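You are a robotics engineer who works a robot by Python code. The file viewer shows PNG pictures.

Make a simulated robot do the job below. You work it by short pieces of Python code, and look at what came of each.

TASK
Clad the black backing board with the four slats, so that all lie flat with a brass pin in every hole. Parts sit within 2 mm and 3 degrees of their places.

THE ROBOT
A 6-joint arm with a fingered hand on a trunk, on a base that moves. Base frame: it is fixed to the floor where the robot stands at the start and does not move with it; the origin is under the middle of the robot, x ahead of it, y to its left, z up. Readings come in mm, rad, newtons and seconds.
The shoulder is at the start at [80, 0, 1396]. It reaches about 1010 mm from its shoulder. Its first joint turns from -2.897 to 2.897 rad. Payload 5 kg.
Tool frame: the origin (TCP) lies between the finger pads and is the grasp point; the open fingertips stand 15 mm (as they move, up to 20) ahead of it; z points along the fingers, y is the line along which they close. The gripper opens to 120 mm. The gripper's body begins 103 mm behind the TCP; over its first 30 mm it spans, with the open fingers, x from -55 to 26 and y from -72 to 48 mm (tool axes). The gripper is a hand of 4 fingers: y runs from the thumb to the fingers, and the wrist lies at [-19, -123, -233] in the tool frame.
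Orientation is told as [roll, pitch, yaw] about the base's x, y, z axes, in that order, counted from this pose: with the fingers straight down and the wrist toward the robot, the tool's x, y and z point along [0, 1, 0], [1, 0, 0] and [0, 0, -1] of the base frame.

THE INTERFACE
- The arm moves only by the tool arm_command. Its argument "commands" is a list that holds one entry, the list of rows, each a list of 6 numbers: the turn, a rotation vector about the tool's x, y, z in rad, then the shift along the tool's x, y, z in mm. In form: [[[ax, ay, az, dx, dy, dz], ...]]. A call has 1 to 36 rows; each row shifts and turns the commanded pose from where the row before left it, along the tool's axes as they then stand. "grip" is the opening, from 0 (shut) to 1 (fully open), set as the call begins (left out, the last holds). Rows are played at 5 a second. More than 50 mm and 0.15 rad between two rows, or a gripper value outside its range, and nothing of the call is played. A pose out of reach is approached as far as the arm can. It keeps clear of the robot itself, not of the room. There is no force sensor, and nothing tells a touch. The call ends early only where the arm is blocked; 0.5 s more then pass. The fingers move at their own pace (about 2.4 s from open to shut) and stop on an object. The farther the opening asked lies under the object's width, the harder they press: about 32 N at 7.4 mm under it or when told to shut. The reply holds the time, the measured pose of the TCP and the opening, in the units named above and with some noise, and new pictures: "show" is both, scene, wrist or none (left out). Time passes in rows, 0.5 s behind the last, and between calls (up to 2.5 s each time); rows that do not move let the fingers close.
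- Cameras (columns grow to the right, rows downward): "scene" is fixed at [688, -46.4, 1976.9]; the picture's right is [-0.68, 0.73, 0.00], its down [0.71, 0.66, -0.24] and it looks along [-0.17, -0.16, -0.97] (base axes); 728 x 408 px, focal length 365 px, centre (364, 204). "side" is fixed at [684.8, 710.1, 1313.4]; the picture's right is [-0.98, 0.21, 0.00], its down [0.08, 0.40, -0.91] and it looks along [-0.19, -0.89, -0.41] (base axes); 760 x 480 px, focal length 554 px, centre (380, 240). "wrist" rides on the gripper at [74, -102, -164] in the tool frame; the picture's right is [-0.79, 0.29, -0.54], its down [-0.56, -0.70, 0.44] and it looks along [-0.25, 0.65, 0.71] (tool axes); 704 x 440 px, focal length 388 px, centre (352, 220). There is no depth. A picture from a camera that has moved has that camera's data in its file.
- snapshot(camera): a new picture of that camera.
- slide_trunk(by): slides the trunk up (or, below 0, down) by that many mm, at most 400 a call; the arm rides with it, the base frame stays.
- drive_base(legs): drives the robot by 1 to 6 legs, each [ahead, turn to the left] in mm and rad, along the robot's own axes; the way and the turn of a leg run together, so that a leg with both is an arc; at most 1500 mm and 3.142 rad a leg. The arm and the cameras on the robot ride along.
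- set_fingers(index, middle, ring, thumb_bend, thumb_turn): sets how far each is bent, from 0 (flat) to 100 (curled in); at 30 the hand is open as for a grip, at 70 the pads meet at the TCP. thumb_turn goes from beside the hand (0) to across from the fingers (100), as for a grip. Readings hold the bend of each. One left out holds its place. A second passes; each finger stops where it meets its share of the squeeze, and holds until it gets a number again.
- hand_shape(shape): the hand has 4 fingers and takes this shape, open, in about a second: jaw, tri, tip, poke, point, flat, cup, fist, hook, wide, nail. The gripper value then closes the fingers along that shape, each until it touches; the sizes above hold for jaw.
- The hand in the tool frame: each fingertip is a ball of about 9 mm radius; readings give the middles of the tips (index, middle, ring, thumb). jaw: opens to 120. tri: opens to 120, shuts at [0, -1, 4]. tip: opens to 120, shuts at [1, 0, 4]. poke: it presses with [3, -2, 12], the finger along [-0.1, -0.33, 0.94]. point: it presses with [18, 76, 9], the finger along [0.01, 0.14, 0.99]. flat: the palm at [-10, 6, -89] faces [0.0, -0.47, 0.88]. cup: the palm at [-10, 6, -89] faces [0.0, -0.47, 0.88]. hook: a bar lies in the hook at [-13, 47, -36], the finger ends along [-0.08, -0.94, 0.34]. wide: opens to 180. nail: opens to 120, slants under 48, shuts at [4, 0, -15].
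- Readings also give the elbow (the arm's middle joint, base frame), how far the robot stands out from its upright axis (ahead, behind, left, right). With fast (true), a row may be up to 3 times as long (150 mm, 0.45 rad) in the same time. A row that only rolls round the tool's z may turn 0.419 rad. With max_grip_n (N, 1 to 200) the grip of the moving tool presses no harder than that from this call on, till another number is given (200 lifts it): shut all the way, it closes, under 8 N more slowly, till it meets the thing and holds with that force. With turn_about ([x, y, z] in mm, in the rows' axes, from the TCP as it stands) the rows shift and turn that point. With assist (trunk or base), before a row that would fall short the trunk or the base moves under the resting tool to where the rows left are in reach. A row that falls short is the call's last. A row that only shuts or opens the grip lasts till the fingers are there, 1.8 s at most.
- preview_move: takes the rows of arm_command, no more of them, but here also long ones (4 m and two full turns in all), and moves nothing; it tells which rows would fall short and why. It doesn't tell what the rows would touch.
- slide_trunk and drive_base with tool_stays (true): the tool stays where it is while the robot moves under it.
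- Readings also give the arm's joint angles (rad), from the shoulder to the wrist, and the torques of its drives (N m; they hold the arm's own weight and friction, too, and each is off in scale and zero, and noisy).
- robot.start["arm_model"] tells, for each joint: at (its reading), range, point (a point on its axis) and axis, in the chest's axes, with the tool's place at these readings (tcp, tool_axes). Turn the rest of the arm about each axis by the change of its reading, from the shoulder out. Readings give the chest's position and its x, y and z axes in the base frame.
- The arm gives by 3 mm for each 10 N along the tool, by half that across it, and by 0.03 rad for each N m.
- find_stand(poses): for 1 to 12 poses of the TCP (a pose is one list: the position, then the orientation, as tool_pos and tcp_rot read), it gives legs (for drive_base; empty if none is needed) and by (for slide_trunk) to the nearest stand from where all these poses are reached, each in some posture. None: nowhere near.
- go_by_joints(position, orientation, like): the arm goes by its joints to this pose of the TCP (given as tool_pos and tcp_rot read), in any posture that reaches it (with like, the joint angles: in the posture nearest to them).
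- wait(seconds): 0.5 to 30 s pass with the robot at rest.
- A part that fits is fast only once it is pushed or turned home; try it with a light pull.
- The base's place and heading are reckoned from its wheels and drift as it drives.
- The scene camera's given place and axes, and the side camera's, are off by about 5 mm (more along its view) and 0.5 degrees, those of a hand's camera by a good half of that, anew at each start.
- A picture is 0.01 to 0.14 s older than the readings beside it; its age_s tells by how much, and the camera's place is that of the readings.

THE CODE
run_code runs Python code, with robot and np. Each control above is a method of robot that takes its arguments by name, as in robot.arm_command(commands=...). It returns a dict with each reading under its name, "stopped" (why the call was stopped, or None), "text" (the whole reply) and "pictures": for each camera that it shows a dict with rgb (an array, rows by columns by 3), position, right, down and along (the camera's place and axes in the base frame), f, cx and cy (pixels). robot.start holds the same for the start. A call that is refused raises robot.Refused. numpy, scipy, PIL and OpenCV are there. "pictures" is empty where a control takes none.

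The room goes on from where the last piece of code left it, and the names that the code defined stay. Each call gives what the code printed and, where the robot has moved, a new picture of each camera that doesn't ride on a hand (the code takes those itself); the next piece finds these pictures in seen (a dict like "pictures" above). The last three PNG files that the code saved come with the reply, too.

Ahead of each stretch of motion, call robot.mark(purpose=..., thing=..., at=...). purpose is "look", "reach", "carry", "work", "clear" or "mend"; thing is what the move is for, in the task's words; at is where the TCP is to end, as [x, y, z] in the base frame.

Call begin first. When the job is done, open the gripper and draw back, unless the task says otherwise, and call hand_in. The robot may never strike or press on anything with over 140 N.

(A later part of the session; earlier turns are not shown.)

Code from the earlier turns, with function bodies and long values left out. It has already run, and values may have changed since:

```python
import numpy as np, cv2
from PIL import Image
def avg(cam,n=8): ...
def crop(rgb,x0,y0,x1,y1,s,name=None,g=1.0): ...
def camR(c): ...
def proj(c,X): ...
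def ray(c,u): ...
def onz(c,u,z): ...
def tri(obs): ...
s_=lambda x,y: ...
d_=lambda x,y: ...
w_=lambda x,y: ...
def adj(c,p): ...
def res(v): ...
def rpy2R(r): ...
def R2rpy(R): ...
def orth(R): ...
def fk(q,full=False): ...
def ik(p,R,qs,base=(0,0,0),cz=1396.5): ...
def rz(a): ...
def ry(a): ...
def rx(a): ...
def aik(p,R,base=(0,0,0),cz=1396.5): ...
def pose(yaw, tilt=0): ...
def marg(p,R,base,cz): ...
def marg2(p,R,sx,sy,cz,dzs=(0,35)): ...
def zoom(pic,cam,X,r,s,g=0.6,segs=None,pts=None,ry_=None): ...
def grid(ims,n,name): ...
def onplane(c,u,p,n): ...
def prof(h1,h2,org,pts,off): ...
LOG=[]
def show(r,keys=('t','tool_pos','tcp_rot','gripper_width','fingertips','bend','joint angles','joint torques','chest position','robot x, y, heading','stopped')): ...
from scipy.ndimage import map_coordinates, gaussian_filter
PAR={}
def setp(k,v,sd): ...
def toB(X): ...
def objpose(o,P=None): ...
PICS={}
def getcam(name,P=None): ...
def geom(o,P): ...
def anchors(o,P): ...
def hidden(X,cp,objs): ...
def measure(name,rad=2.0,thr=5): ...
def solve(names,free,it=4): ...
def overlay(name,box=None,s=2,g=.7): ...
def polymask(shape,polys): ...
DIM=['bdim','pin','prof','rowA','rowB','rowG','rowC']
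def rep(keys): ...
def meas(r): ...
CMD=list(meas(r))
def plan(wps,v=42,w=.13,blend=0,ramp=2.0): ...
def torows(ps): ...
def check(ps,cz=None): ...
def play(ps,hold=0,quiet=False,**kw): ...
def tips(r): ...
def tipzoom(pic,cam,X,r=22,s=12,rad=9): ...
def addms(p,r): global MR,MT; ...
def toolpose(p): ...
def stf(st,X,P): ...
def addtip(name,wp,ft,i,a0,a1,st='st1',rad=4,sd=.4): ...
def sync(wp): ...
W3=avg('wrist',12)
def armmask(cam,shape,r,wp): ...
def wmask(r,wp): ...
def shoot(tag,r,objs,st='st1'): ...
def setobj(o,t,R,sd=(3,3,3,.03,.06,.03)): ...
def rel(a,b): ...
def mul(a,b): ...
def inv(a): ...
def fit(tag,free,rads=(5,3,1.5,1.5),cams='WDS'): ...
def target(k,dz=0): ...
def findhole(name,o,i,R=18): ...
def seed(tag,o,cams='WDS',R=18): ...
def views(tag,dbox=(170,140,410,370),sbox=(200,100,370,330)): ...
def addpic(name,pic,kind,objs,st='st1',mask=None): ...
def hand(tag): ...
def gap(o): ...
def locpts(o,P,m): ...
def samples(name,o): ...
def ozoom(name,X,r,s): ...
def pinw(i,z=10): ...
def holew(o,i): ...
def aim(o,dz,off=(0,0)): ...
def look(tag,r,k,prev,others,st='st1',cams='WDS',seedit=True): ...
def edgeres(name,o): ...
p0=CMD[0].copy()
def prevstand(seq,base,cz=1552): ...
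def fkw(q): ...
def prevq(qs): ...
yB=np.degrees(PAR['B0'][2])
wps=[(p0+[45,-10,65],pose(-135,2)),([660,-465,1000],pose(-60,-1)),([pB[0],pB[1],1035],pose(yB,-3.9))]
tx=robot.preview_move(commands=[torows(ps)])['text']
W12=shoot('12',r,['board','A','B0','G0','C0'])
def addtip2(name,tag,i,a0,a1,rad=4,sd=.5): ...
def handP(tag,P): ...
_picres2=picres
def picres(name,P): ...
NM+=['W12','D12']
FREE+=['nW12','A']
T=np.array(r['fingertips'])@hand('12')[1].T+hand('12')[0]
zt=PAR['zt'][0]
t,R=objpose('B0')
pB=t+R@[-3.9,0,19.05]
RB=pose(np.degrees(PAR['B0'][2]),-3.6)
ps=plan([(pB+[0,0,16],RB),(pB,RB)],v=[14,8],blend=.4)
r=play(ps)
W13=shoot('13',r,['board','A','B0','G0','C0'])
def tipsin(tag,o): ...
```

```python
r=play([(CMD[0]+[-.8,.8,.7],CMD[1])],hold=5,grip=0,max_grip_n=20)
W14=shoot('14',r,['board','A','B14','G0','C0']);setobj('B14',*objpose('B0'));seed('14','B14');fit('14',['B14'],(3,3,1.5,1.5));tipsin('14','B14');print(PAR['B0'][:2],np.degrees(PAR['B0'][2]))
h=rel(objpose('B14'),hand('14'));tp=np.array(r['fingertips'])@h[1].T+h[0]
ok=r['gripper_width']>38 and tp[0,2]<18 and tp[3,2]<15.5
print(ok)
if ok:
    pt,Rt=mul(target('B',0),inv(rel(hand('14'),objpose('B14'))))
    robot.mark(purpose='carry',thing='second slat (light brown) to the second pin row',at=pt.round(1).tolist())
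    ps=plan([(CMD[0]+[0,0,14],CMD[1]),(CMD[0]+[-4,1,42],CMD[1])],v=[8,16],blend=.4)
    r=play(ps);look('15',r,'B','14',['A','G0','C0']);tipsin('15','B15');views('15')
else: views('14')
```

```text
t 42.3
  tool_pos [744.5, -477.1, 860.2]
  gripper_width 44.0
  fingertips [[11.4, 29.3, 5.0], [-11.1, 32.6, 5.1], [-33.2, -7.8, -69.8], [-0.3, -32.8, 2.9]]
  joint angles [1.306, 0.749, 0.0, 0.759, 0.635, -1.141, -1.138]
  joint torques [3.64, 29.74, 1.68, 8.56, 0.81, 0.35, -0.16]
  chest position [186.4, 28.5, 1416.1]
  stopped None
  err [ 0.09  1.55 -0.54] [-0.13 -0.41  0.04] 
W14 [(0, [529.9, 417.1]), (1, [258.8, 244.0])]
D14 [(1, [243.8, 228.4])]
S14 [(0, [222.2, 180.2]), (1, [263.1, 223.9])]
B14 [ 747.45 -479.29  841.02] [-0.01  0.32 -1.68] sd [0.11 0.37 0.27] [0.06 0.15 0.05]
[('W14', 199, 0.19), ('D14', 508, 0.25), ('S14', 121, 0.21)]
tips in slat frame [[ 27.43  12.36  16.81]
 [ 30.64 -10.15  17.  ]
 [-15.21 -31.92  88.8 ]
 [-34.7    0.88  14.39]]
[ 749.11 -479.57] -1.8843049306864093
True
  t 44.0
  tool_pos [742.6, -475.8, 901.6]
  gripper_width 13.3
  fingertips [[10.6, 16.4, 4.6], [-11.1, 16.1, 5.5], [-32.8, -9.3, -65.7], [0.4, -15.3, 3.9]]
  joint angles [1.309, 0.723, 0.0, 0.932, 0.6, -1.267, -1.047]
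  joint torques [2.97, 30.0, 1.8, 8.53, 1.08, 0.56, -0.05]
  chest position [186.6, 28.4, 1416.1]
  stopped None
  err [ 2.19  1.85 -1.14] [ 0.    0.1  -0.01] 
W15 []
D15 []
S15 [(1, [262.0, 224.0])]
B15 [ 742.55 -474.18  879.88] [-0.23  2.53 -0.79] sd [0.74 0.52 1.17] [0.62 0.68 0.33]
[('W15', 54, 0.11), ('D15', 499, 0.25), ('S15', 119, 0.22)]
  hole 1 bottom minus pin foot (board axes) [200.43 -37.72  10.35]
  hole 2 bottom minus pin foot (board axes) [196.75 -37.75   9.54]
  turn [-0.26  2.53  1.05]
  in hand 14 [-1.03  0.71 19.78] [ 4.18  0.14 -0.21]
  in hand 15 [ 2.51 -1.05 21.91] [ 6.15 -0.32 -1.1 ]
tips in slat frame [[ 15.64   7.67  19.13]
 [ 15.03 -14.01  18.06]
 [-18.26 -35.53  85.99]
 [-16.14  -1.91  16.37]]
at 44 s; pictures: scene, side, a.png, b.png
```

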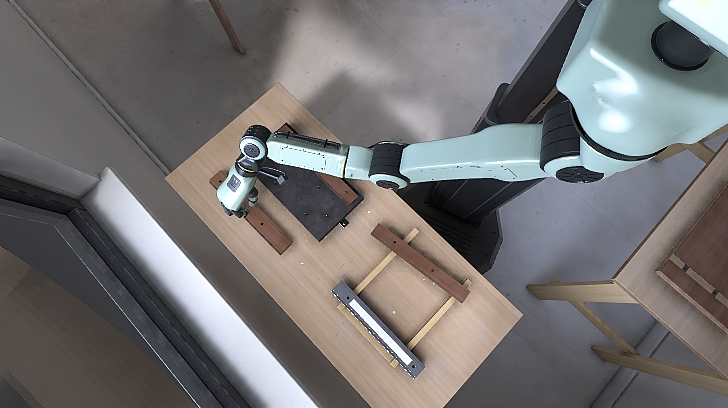

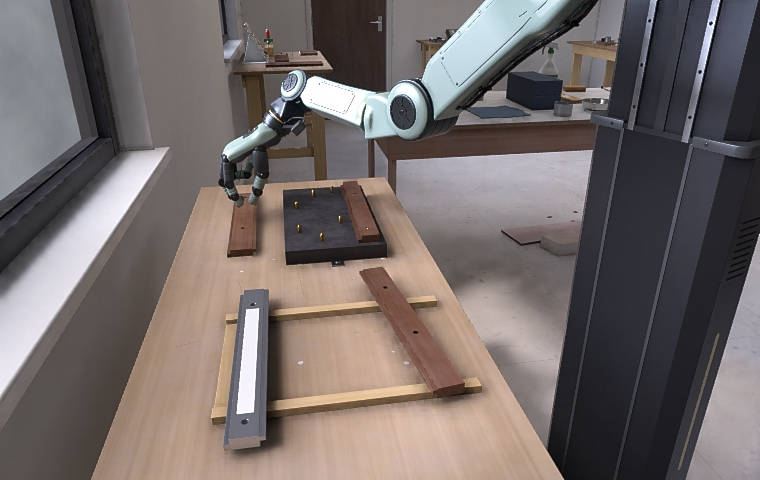

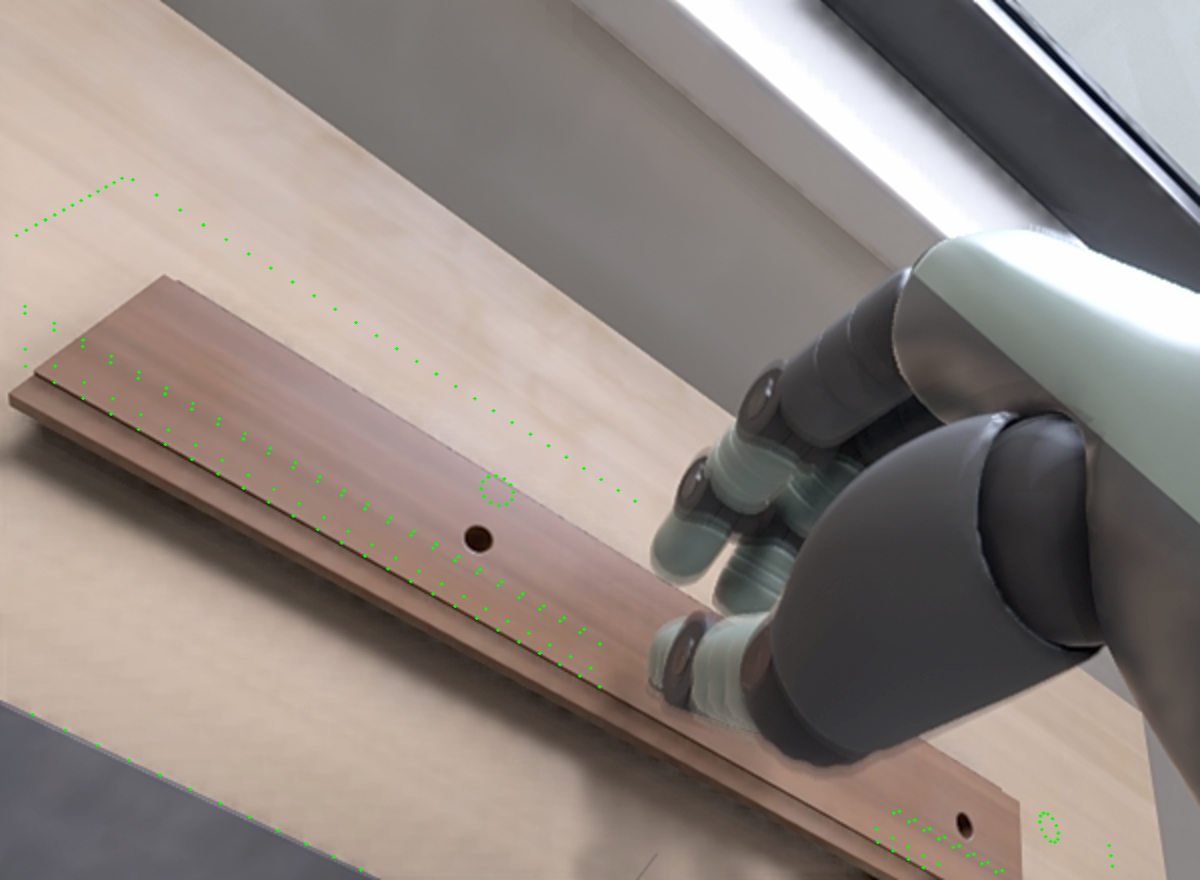

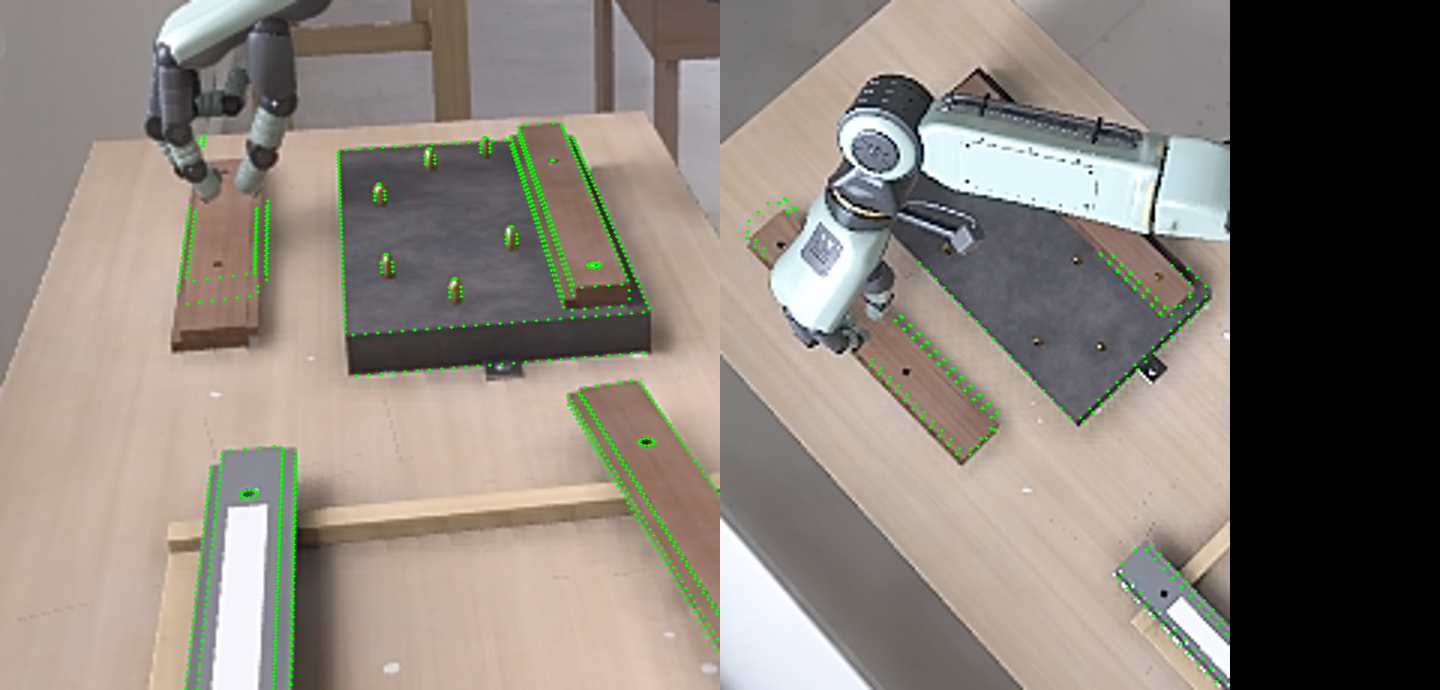

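```python
h=hand('14');T=np.array(W14['r']['fingertips'])@h[1].T+h[0]
a=zoom(W14,getcam('W14'),h[0]+[-5,5,-5],90,5,.6);b=zoom(PICS['D14']['pic'],getcam('D0'),h[0]+[0,0,10],30,15,.6)
grid([a,b],2,'a.png')
grid([tipzoom(W14,getcam('W14'),T[i],30,8,PAR['rtip'][int(i==3)]) for i in(0,1,3)]+[tipzoom(PICS['D14']['pic'],getcam('D0'),T[i],15,16,PAR['rtip'][int(i==3)]) for i in(0,1,3)],3,'b.png')
print(W14['r']['bend'],W13['r']['bend'],W3['r']['bend'],LOG[-1]['text'])
W15=avg('wrist',12);Image.fromarray(W15['rgb']).resize((1408,880),Image.BICUBIC).save('c.png')
```

```text
[56.0, 54.0, 98.0, 55.0, 100.0] [47.0, 48.0, 95.0, 47.0, 100.0] [60.0, 60.0, 61.0, 60.0, 100.0] t: 44.0
tool_pos: [742.6, -475.8, 901.6]
tcp_rot: [0.0, -0.061, -0.033]
gripper_width: 13.3
shape: tri
bend: [65.0, 65.0, 95.0, 66.0, 100.0]
fingertips: [[10.6, 16.4, 4.6], [-11.1, 16.1, 5.5], [-32.8, -9.3, -65.7], [0.4, -15.3, 3.9]]
joint angles: [1.309, 0.723, 0.0, 0.932, 0.6, -1.267, -1.047]
joint torques: [2.97, 30.0, 1.8, 8.53, 1.08, 0.56, -0.05]
elbow: [422.1, -204.6, 1136.6]
joints allow a turn about the tool's z of: [2.269, -0.349]
trunk travel left (down, up): [-695.0, 145.0]
robot x, y, heading: [185.5, 26.1, 0.293]
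stands out: [441.0, 296.0, 338.0, 709.0]
chest position: [186.6, 28.4, 1416.1]
chest axes: [[0.9559, 0.2937, -0.0001], [-0.2937, 0.9559, 0.0002], [0.0001, -0.0002, 1.0]]
at 44 s; pictures: a.png, b.png, c.png
```

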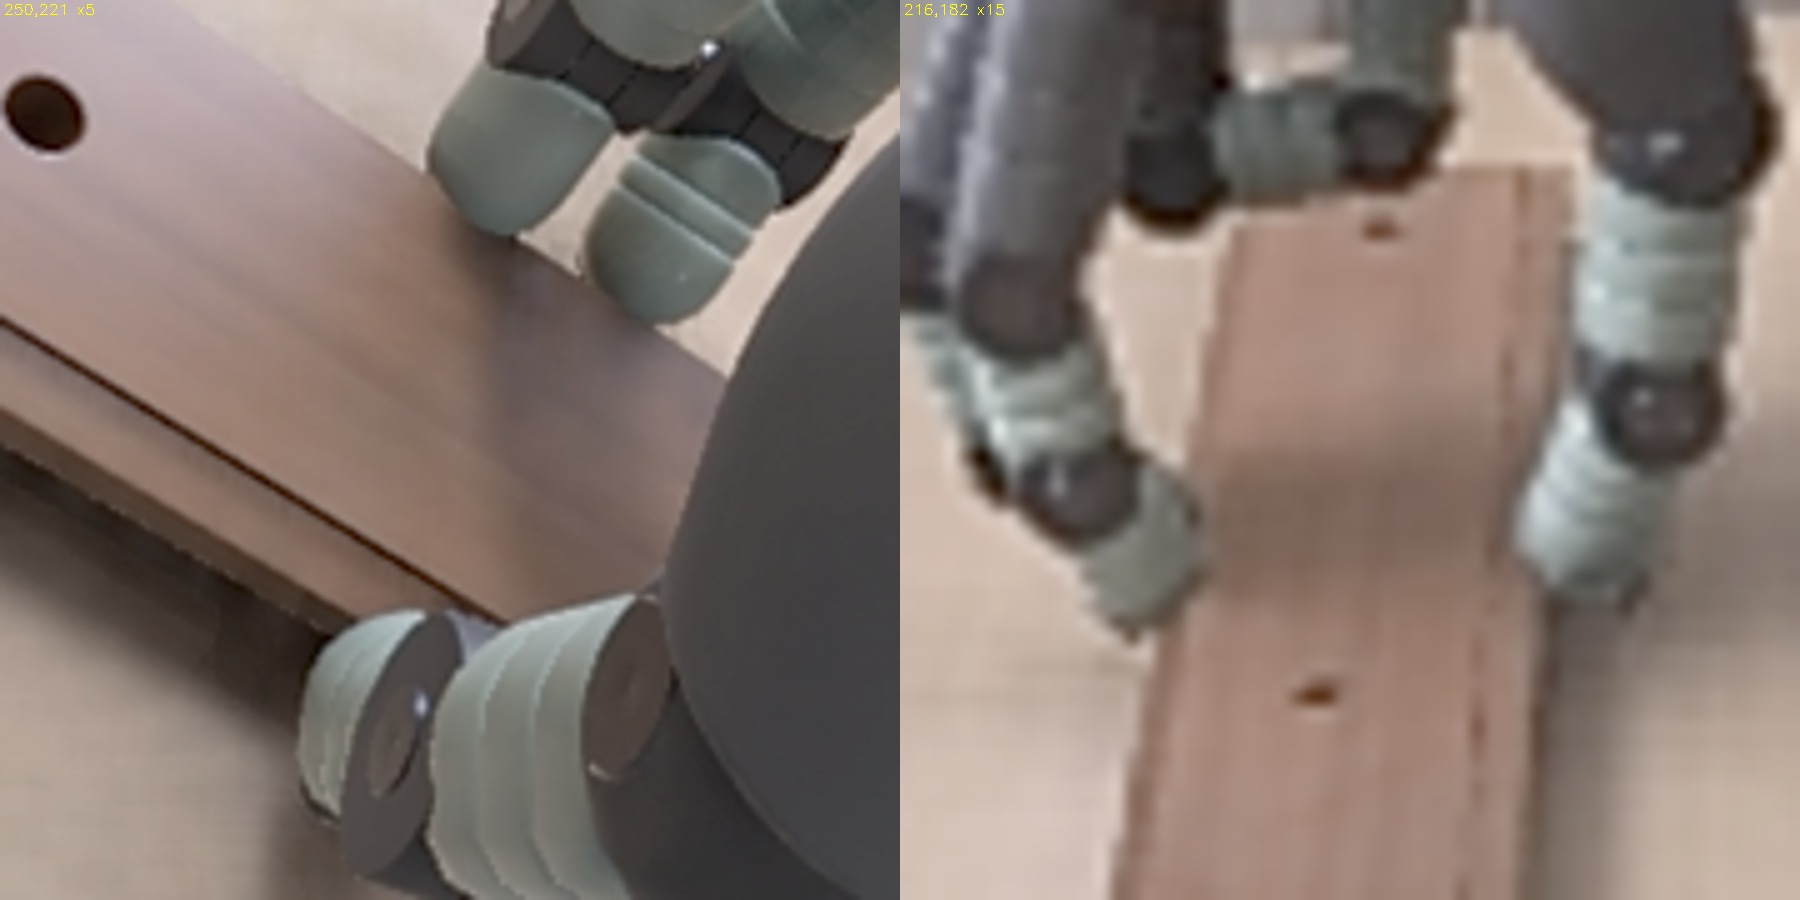

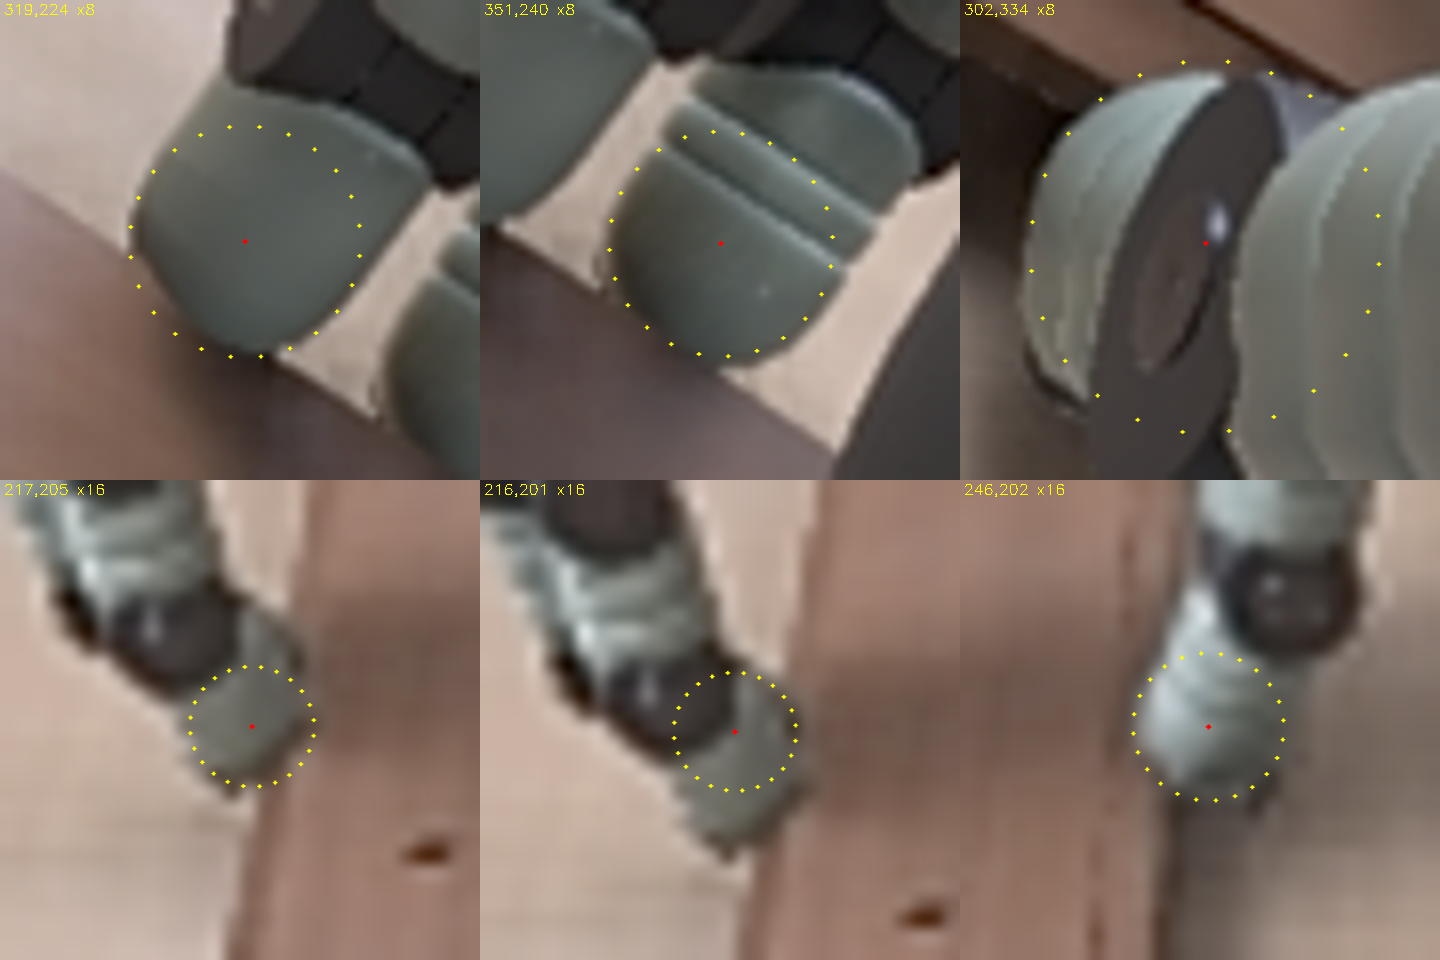

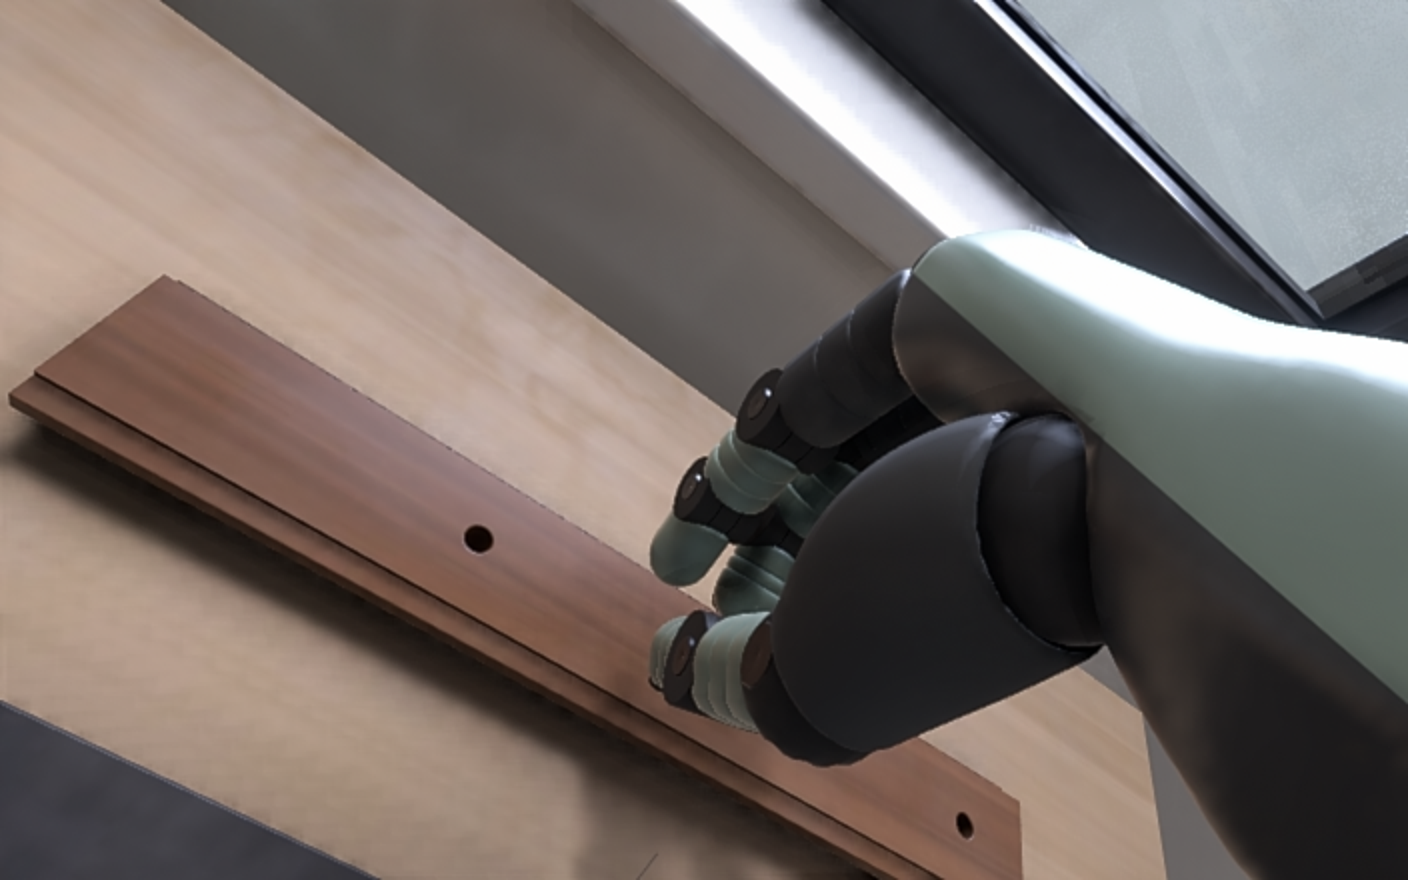

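```python
addpic('W15',dict(W15,r=LOG[-1]),'w',['board','A','B1','G0','C0'],'st1',wmask(LOG[-1],W15))
for c in 'DS': PICS[c+'15']['objs']=['board','A','B1','G0','C0'];PICS[c+'15']['pts']=[]
setp('B1',PAR['B0'],[20,20,.05])
PICS['W15']['pts']=[('B1',1,0,np.array([479,539])/2,1.),('B1',0,0,np.array([964.5,825.5])/2,1.)]
solve(['W15'],['B1']);print(PAR['B1'])
for rad in(3,2,1.5):
    for c in 'WDS': measure(c+'15',rad if c=='W' else 1.3)
    sd=solve(['W15','D15','S15'],['B1','nW15'],2)
print(PAR['B1'][:2],np.degrees(PAR['B1'][2]),sd['B1'],PAR['B0'][:2],np.degrees(PAR['B0'][2]),hand('15')[0],CMD[0]);views('15')
for tg,u in(('12',(370.4,259.3)),('2',(372,265.6)),('14',(366,275))):
    h=hand(tg);c=getcam('W'+tg);ft=np.array(PICS['W'+tg]['pic']['r']['fingertips'][1])
    print(tg,[h[1].T@(onplane(c,u,h[0]+h[1]@(ft+[dx,0,0]),h[1][:,0])-h[0])-ft for dx in(0,3,5)])
```

```text
[ 751.74 -480.44   -0.01]
[ 752.01 -480.64] -0.6467295626330025 [0.09 0.3  0.  ] [ 749.11 -479.57] -1.8843049306864093 [ 742.06 -477.01  901.95] [ 740.41 -477.65  902.74]
12 [array([-0.  ,  9.36, 21.7 ]), array([ 3.  ,  4.06, 15.18]), array([ 5.  ,  0.52, 10.83])]
2 [array([-0.  , 11.6 , 22.04]), array([ 3.  ,  6.57, 15.7 ]), array([ 5.  ,  3.22, 11.48])]
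14 [array([-0.  ,  4.47, 18.13]), array([ 3.  , -0.36, 11.66]), array([ 5.  , -3.57,  7.34])]
at 44 s; pictures: a.png, b.png
```

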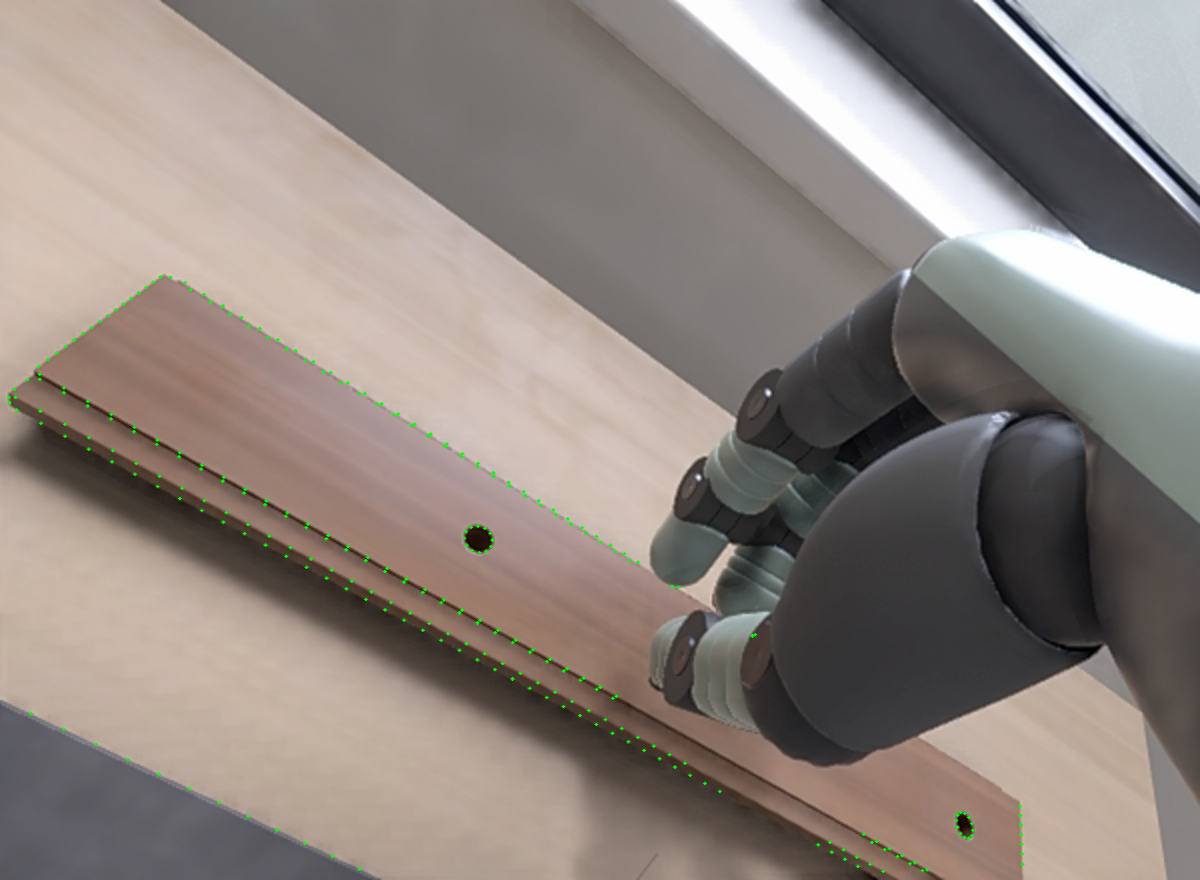

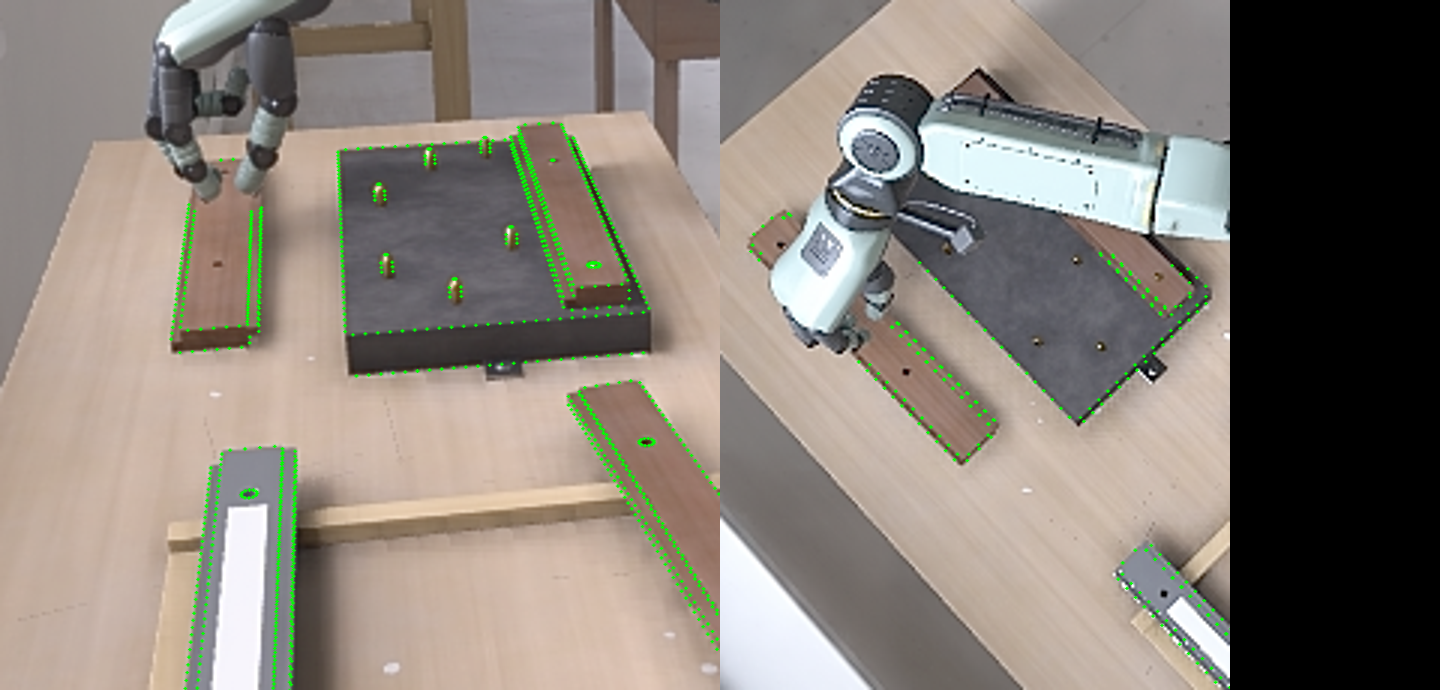

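```python
CMD[0],CMD[1]=hand('15')
t,R=objpose('B1');pB=t+R@[-3.6,.3,17.8];RB=pose(np.degrees(PAR['B1'][2]),-4.4)
robot.mark(purpose='mend',thing='second slat (light brown): grip anew after the slip',at=pB.round(1).tolist())
pc=pB+[-.5,.5,.5]   # the last descent ended 0.8 low
ps=plan([(pc+[0,0,22],RB),(pc,RB)],v=[8,7],blend=.4);check(ps)
r=play(ps,grip=60/120);shoot('16',r,['board','A','B1','G0','C0']);fit('16',[],(3,2,1.5),'W')
print(hand('16')[0]-pB,np.degrees(R2rpy(hand('16')[1])));tipsin('16','B1');views('16')
```

```text
rows 8 Dmax 730 qmin [ 1.31  0.73  0.    0.69  0.61 -1.26 -1.19] qmax [ 1.31  0.78  0.    0.91  0.66 -1.13 -1.06] step [0.   0.01 0.   0.05 0.01 0.03 0.03]
  t 46.2
  tool_pos [745.7, -480.5, 858.8]
  gripper_width 56.4
  fingertips [[10.5, 37.8, 5.1], [-10.3, 38.8, 5.2], [-32.8, -9.3, -65.7], [0.4, -39.9, 3.9]]
  joint angles [1.311, 0.764, 0.0, 0.721, 0.66, -1.133, -1.175]
  joint torques [3.12, 29.9, 1.93, 9.1, 1.14, 0.41, -0.1]
  chest position [186.5, 28.3, 1416.1]
  stopped None
  err [-2.21 -0.7  -0.49] [-0.17 -0.24 -0.46] 
[('W16', 205, 0.24)]
[-2.05  0.08  0.43] [-0.1  -4.64 -1.06]
tips in slat frame [[ 32.52  10.58  16.19]
 [ 33.37 -10.23  16.21]
 [-20.47 -32.22  83.02]
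 [-45.1    1.04  11.12]]
at 46 s; pictures: scene, side, a.png, b.png
```

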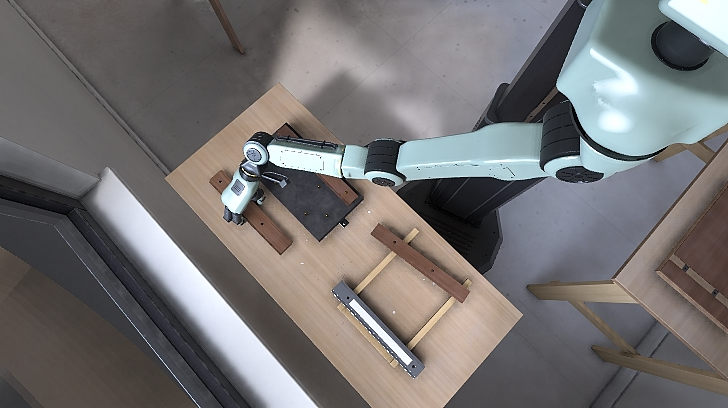

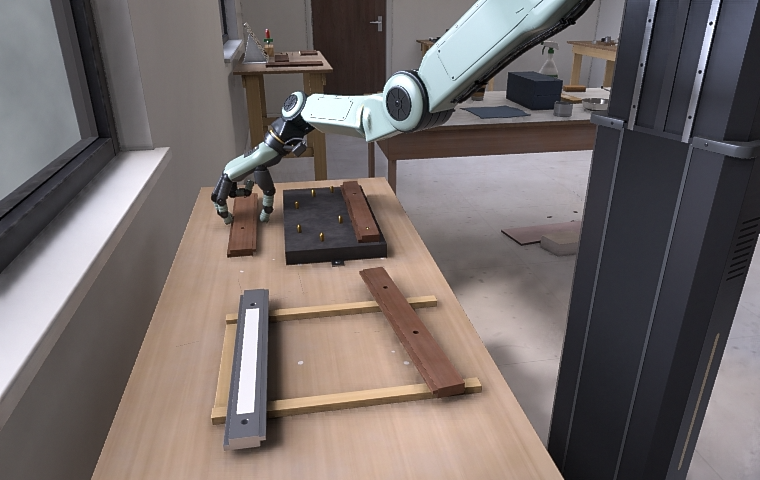

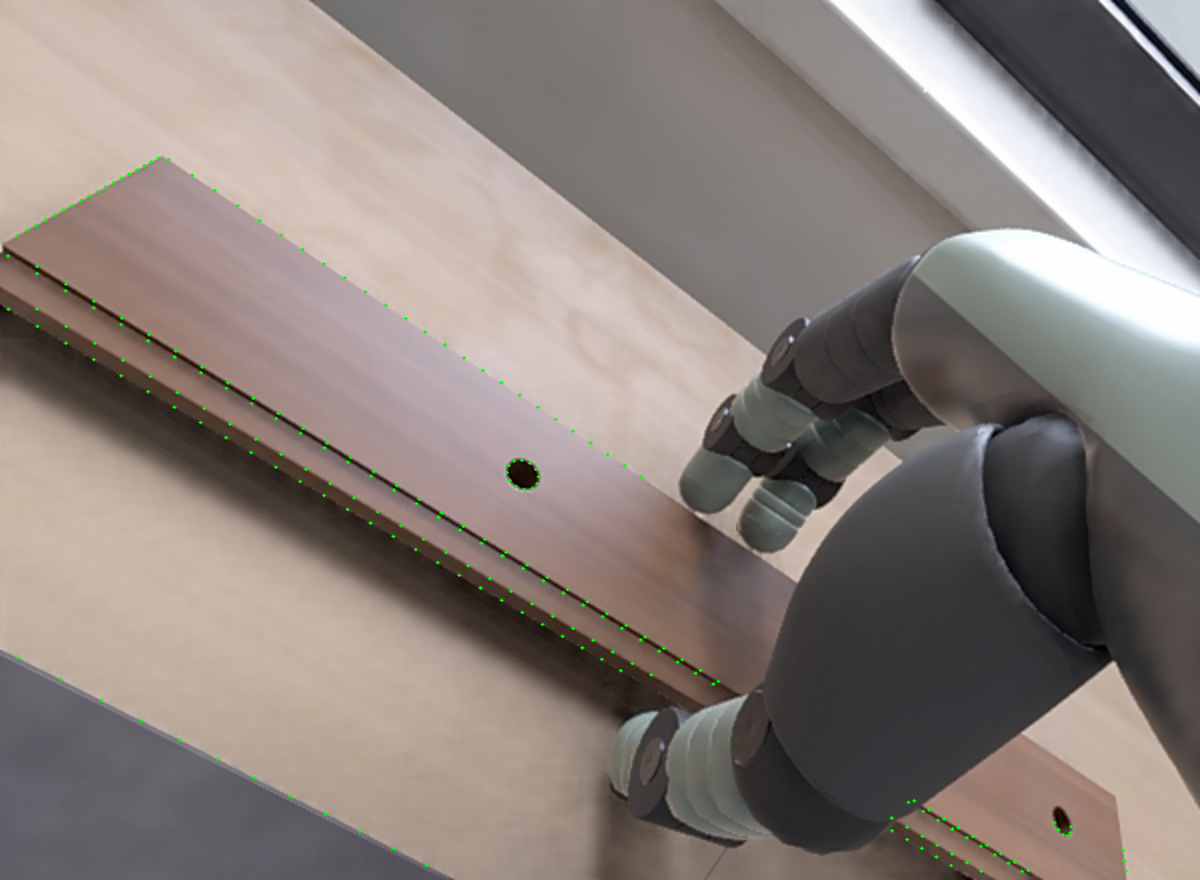

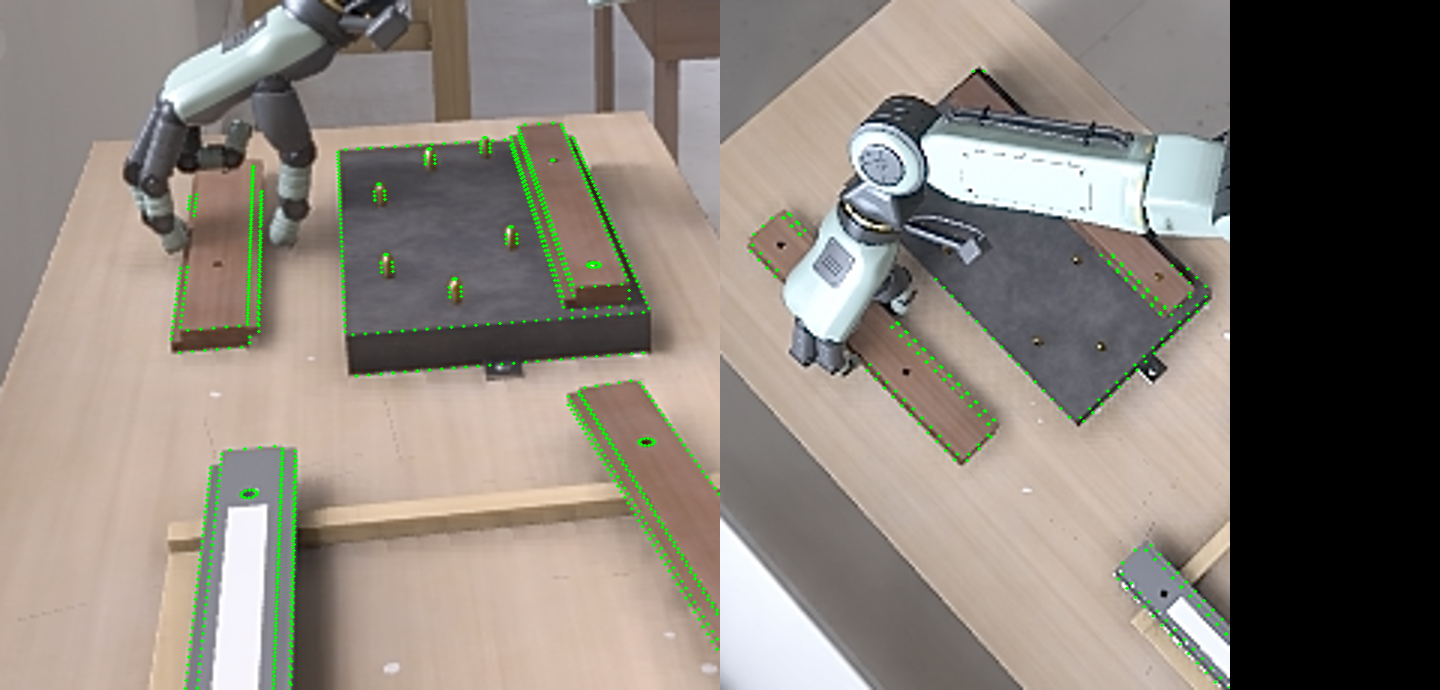

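```python
Rn=rz(np.radians(.4))@ry(np.radians(.7))@CMD[1]
r=play([(CMD[0]+[1.,0,-.6],Rn)],hold=5,grip=0,max_grip_n=20)
W17=shoot('17',r,['board','A','B17','G0','C0']);setobj('B17',*objpose('B1'));seed('17','B17');fit('17',['B17'],(3,3,1.5,1.5));tipsin('17','B17');print(r['bend'])
def graspview(tag,name='a.png'):
    h=hand(tag);grid([zoom(PICS['W'+tag]['pic'],getcam('W'+tag),h[0]+[-5,5,-5],90,5,.6),zoom(PICS['D'+tag]['pic'],getcam('D0'),h[0]+[0,0,10],30,15,.6)],2,name)
graspview('17')
```

```text
t 47.8
  tool_pos [746.8, -480.8, 859.1]
  gripper_width 44.4
  fingertips [[11.5, 30.9, 5.1], [-11.6, 32.8, 5.0], [-32.1, -7.4, -73.3], [-0.4, -31.4, 3.1]]
  joint angles [1.307, 0.778, 0.0, 0.696, 0.654, -1.133, -1.182]
  joint torques [3.16, 30.94, 1.91, 8.43, 0.89, 0.58, -0.14]
  chest position [186.3, 28.5, 1416.1]
  stopped None
  err [-2.11 -1.    0.41] [ 0.01 -0.25 -0.38] 
W17 [(0, [531.5, 415.1]), (1, [259.7, 240.2])]
D17 [(1, [243.2, 228.0])]
S17 [(0, [220.3, 181.2]), (1, [262.5, 223.7])]
B17 [ 750.35 -480.22  841.55] [-0.05  0.81 -0.55] sd [0.11 0.37 0.28] [0.06 0.15 0.05]
[('W17', 199, 0.2), ('D17', 520, 0.24), ('S17', 123, 0.22)]
tips in slat frame [[ 27.92  11.71  15.65]
 [ 29.79 -11.4   15.9 ]
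 [-16.75 -31.89  90.6 ]
 [-34.34  -0.17  12.49]]
[55.0, 54.0, 99.0, 55.0, 100.0]
at 48 s; pictures: scene, side, a.png
```

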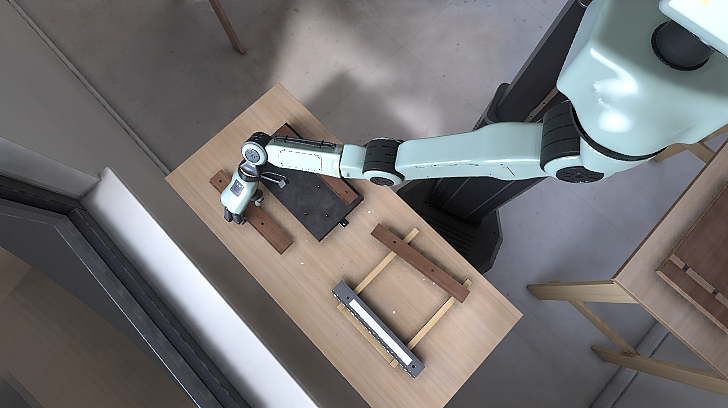

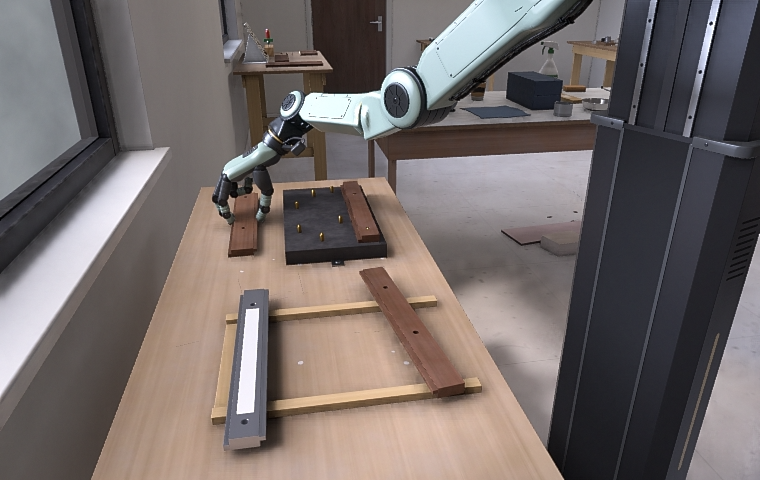

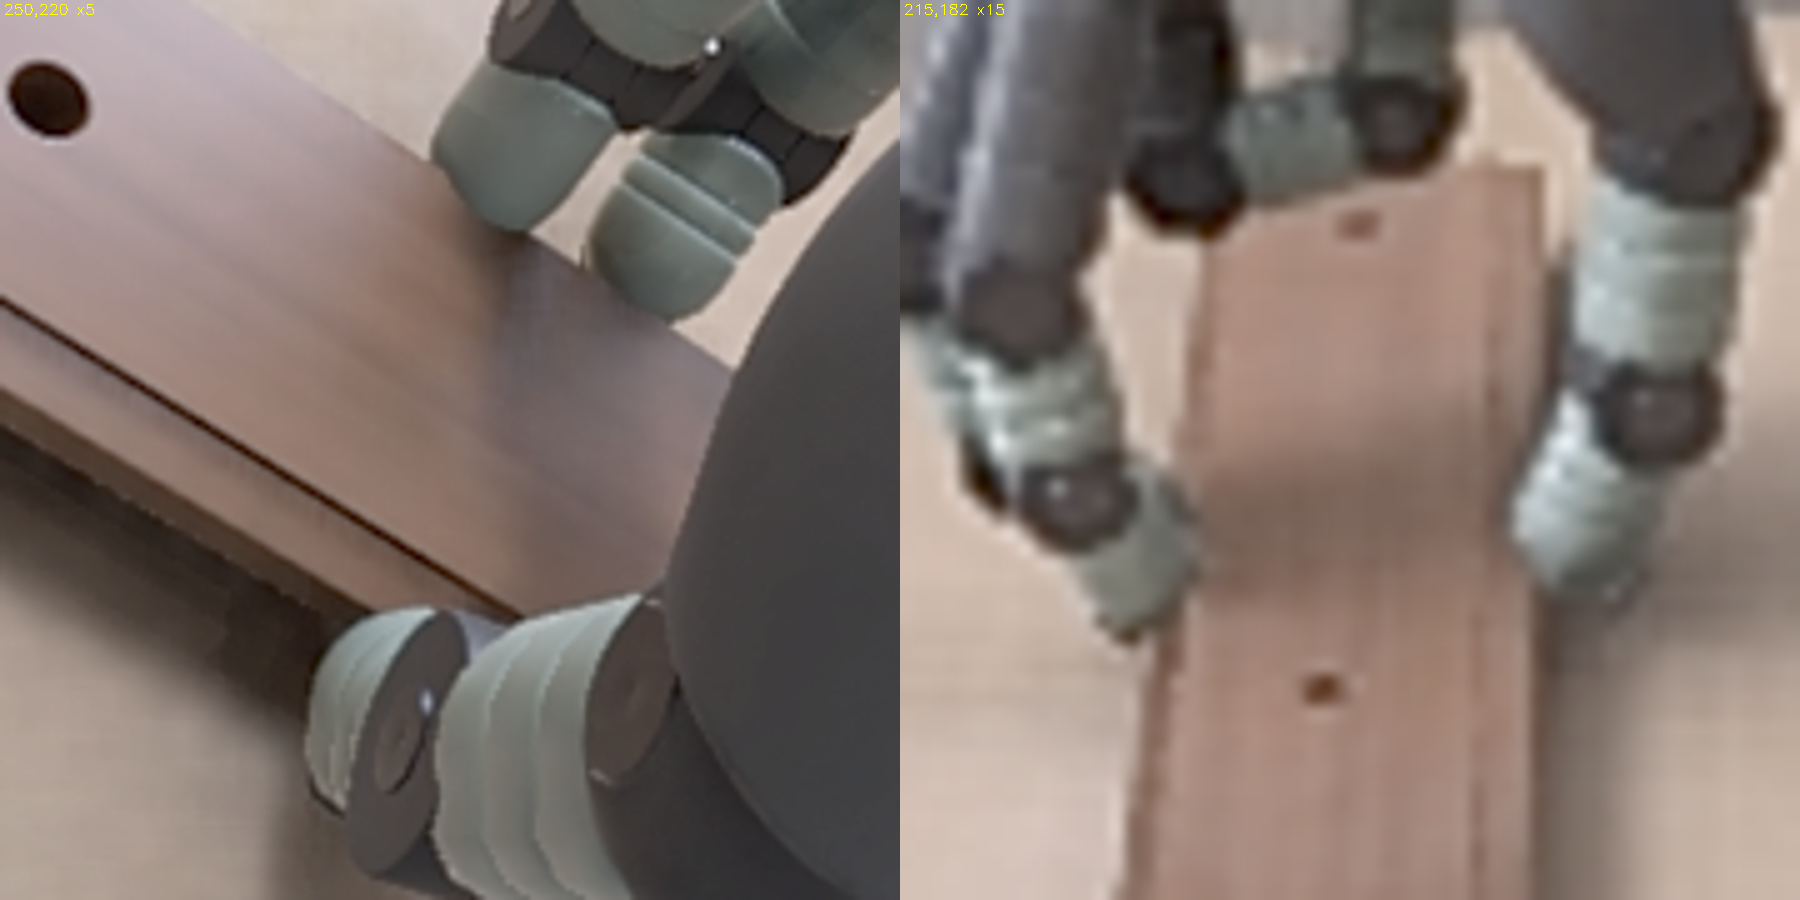

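```python
robot.mark(purpose='carry',thing='second slat (light brown) to the second pin row',at=pt.round(1).tolist())
ps=plan([(CMD[0]+[0,0,6],CMD[1])],v=2,ramp=1)
r=play(ps,hold=2);look('18',r,'B','17',['A','G0','C0']);tipsin('18','B18');graspview('18','c.png');views('18')
```

```text
t 49.1
  tool_pos [748.4, -480.0, 863.6]
  gripper_width 44.2
  fingertips [[11.5, 30.9, 5.1], [-13.3, 32.6, 5.0], [-33.1, -6.0, -77.2], [-1.4, -31.5, 3.2]]
  joint angles [1.306, 0.775, 0.0, 0.717, 0.646, -1.145, -1.168]
  joint torques [2.85, 32.47, 1.6, 9.37, 1.22, 0.44, -0.11]
  chest position [187.9, 27.5, 1415.8]
  stopped None
  err [-0.51 -0.2  -1.09] [ 0.06 -0.14 -0.32] 
W18 [(0, [535.5, 412.6]), (1, [258.5, 242.1])]
D18 [(1, [243.0, 226.6])]
S18 [(0, [219.0, 181.0]), (1, [262.1, 223.8])]
B18 [ 751.49 -481.    845.26] [-1.24  1.31 -0.09] sd [0.11 0.36 0.27] [0.06 0.15 0.05]
[('W18', 193, 0.17), ('D18', 523, 0.24), ('S18', 122, 0.22)]
  hole 1 bottom minus pin foot (board axes) [211.34 -44.18 -21.8 ]
  hole 2 bottom minus pin foot (board axes) [205.16 -44.32 -26.13]
  turn [-1.26  1.29  1.76]
  in hand 17 [-0.23  1.81 18.37] [ 4.74 -0.02 -0.02]
  in hand 18 [-0.77  1.8  18.48] [ 5.16 -1.19 -0.55]
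tips in slat frame [[ 27.88  11.69  16.19]
 [ 29.35 -13.12  15.92]
 [-16.66 -34.18  93.89]
 [-34.55  -0.59  12.21]]
at 49 s; pictures: scene, side, c.png, a.png, b.png
```

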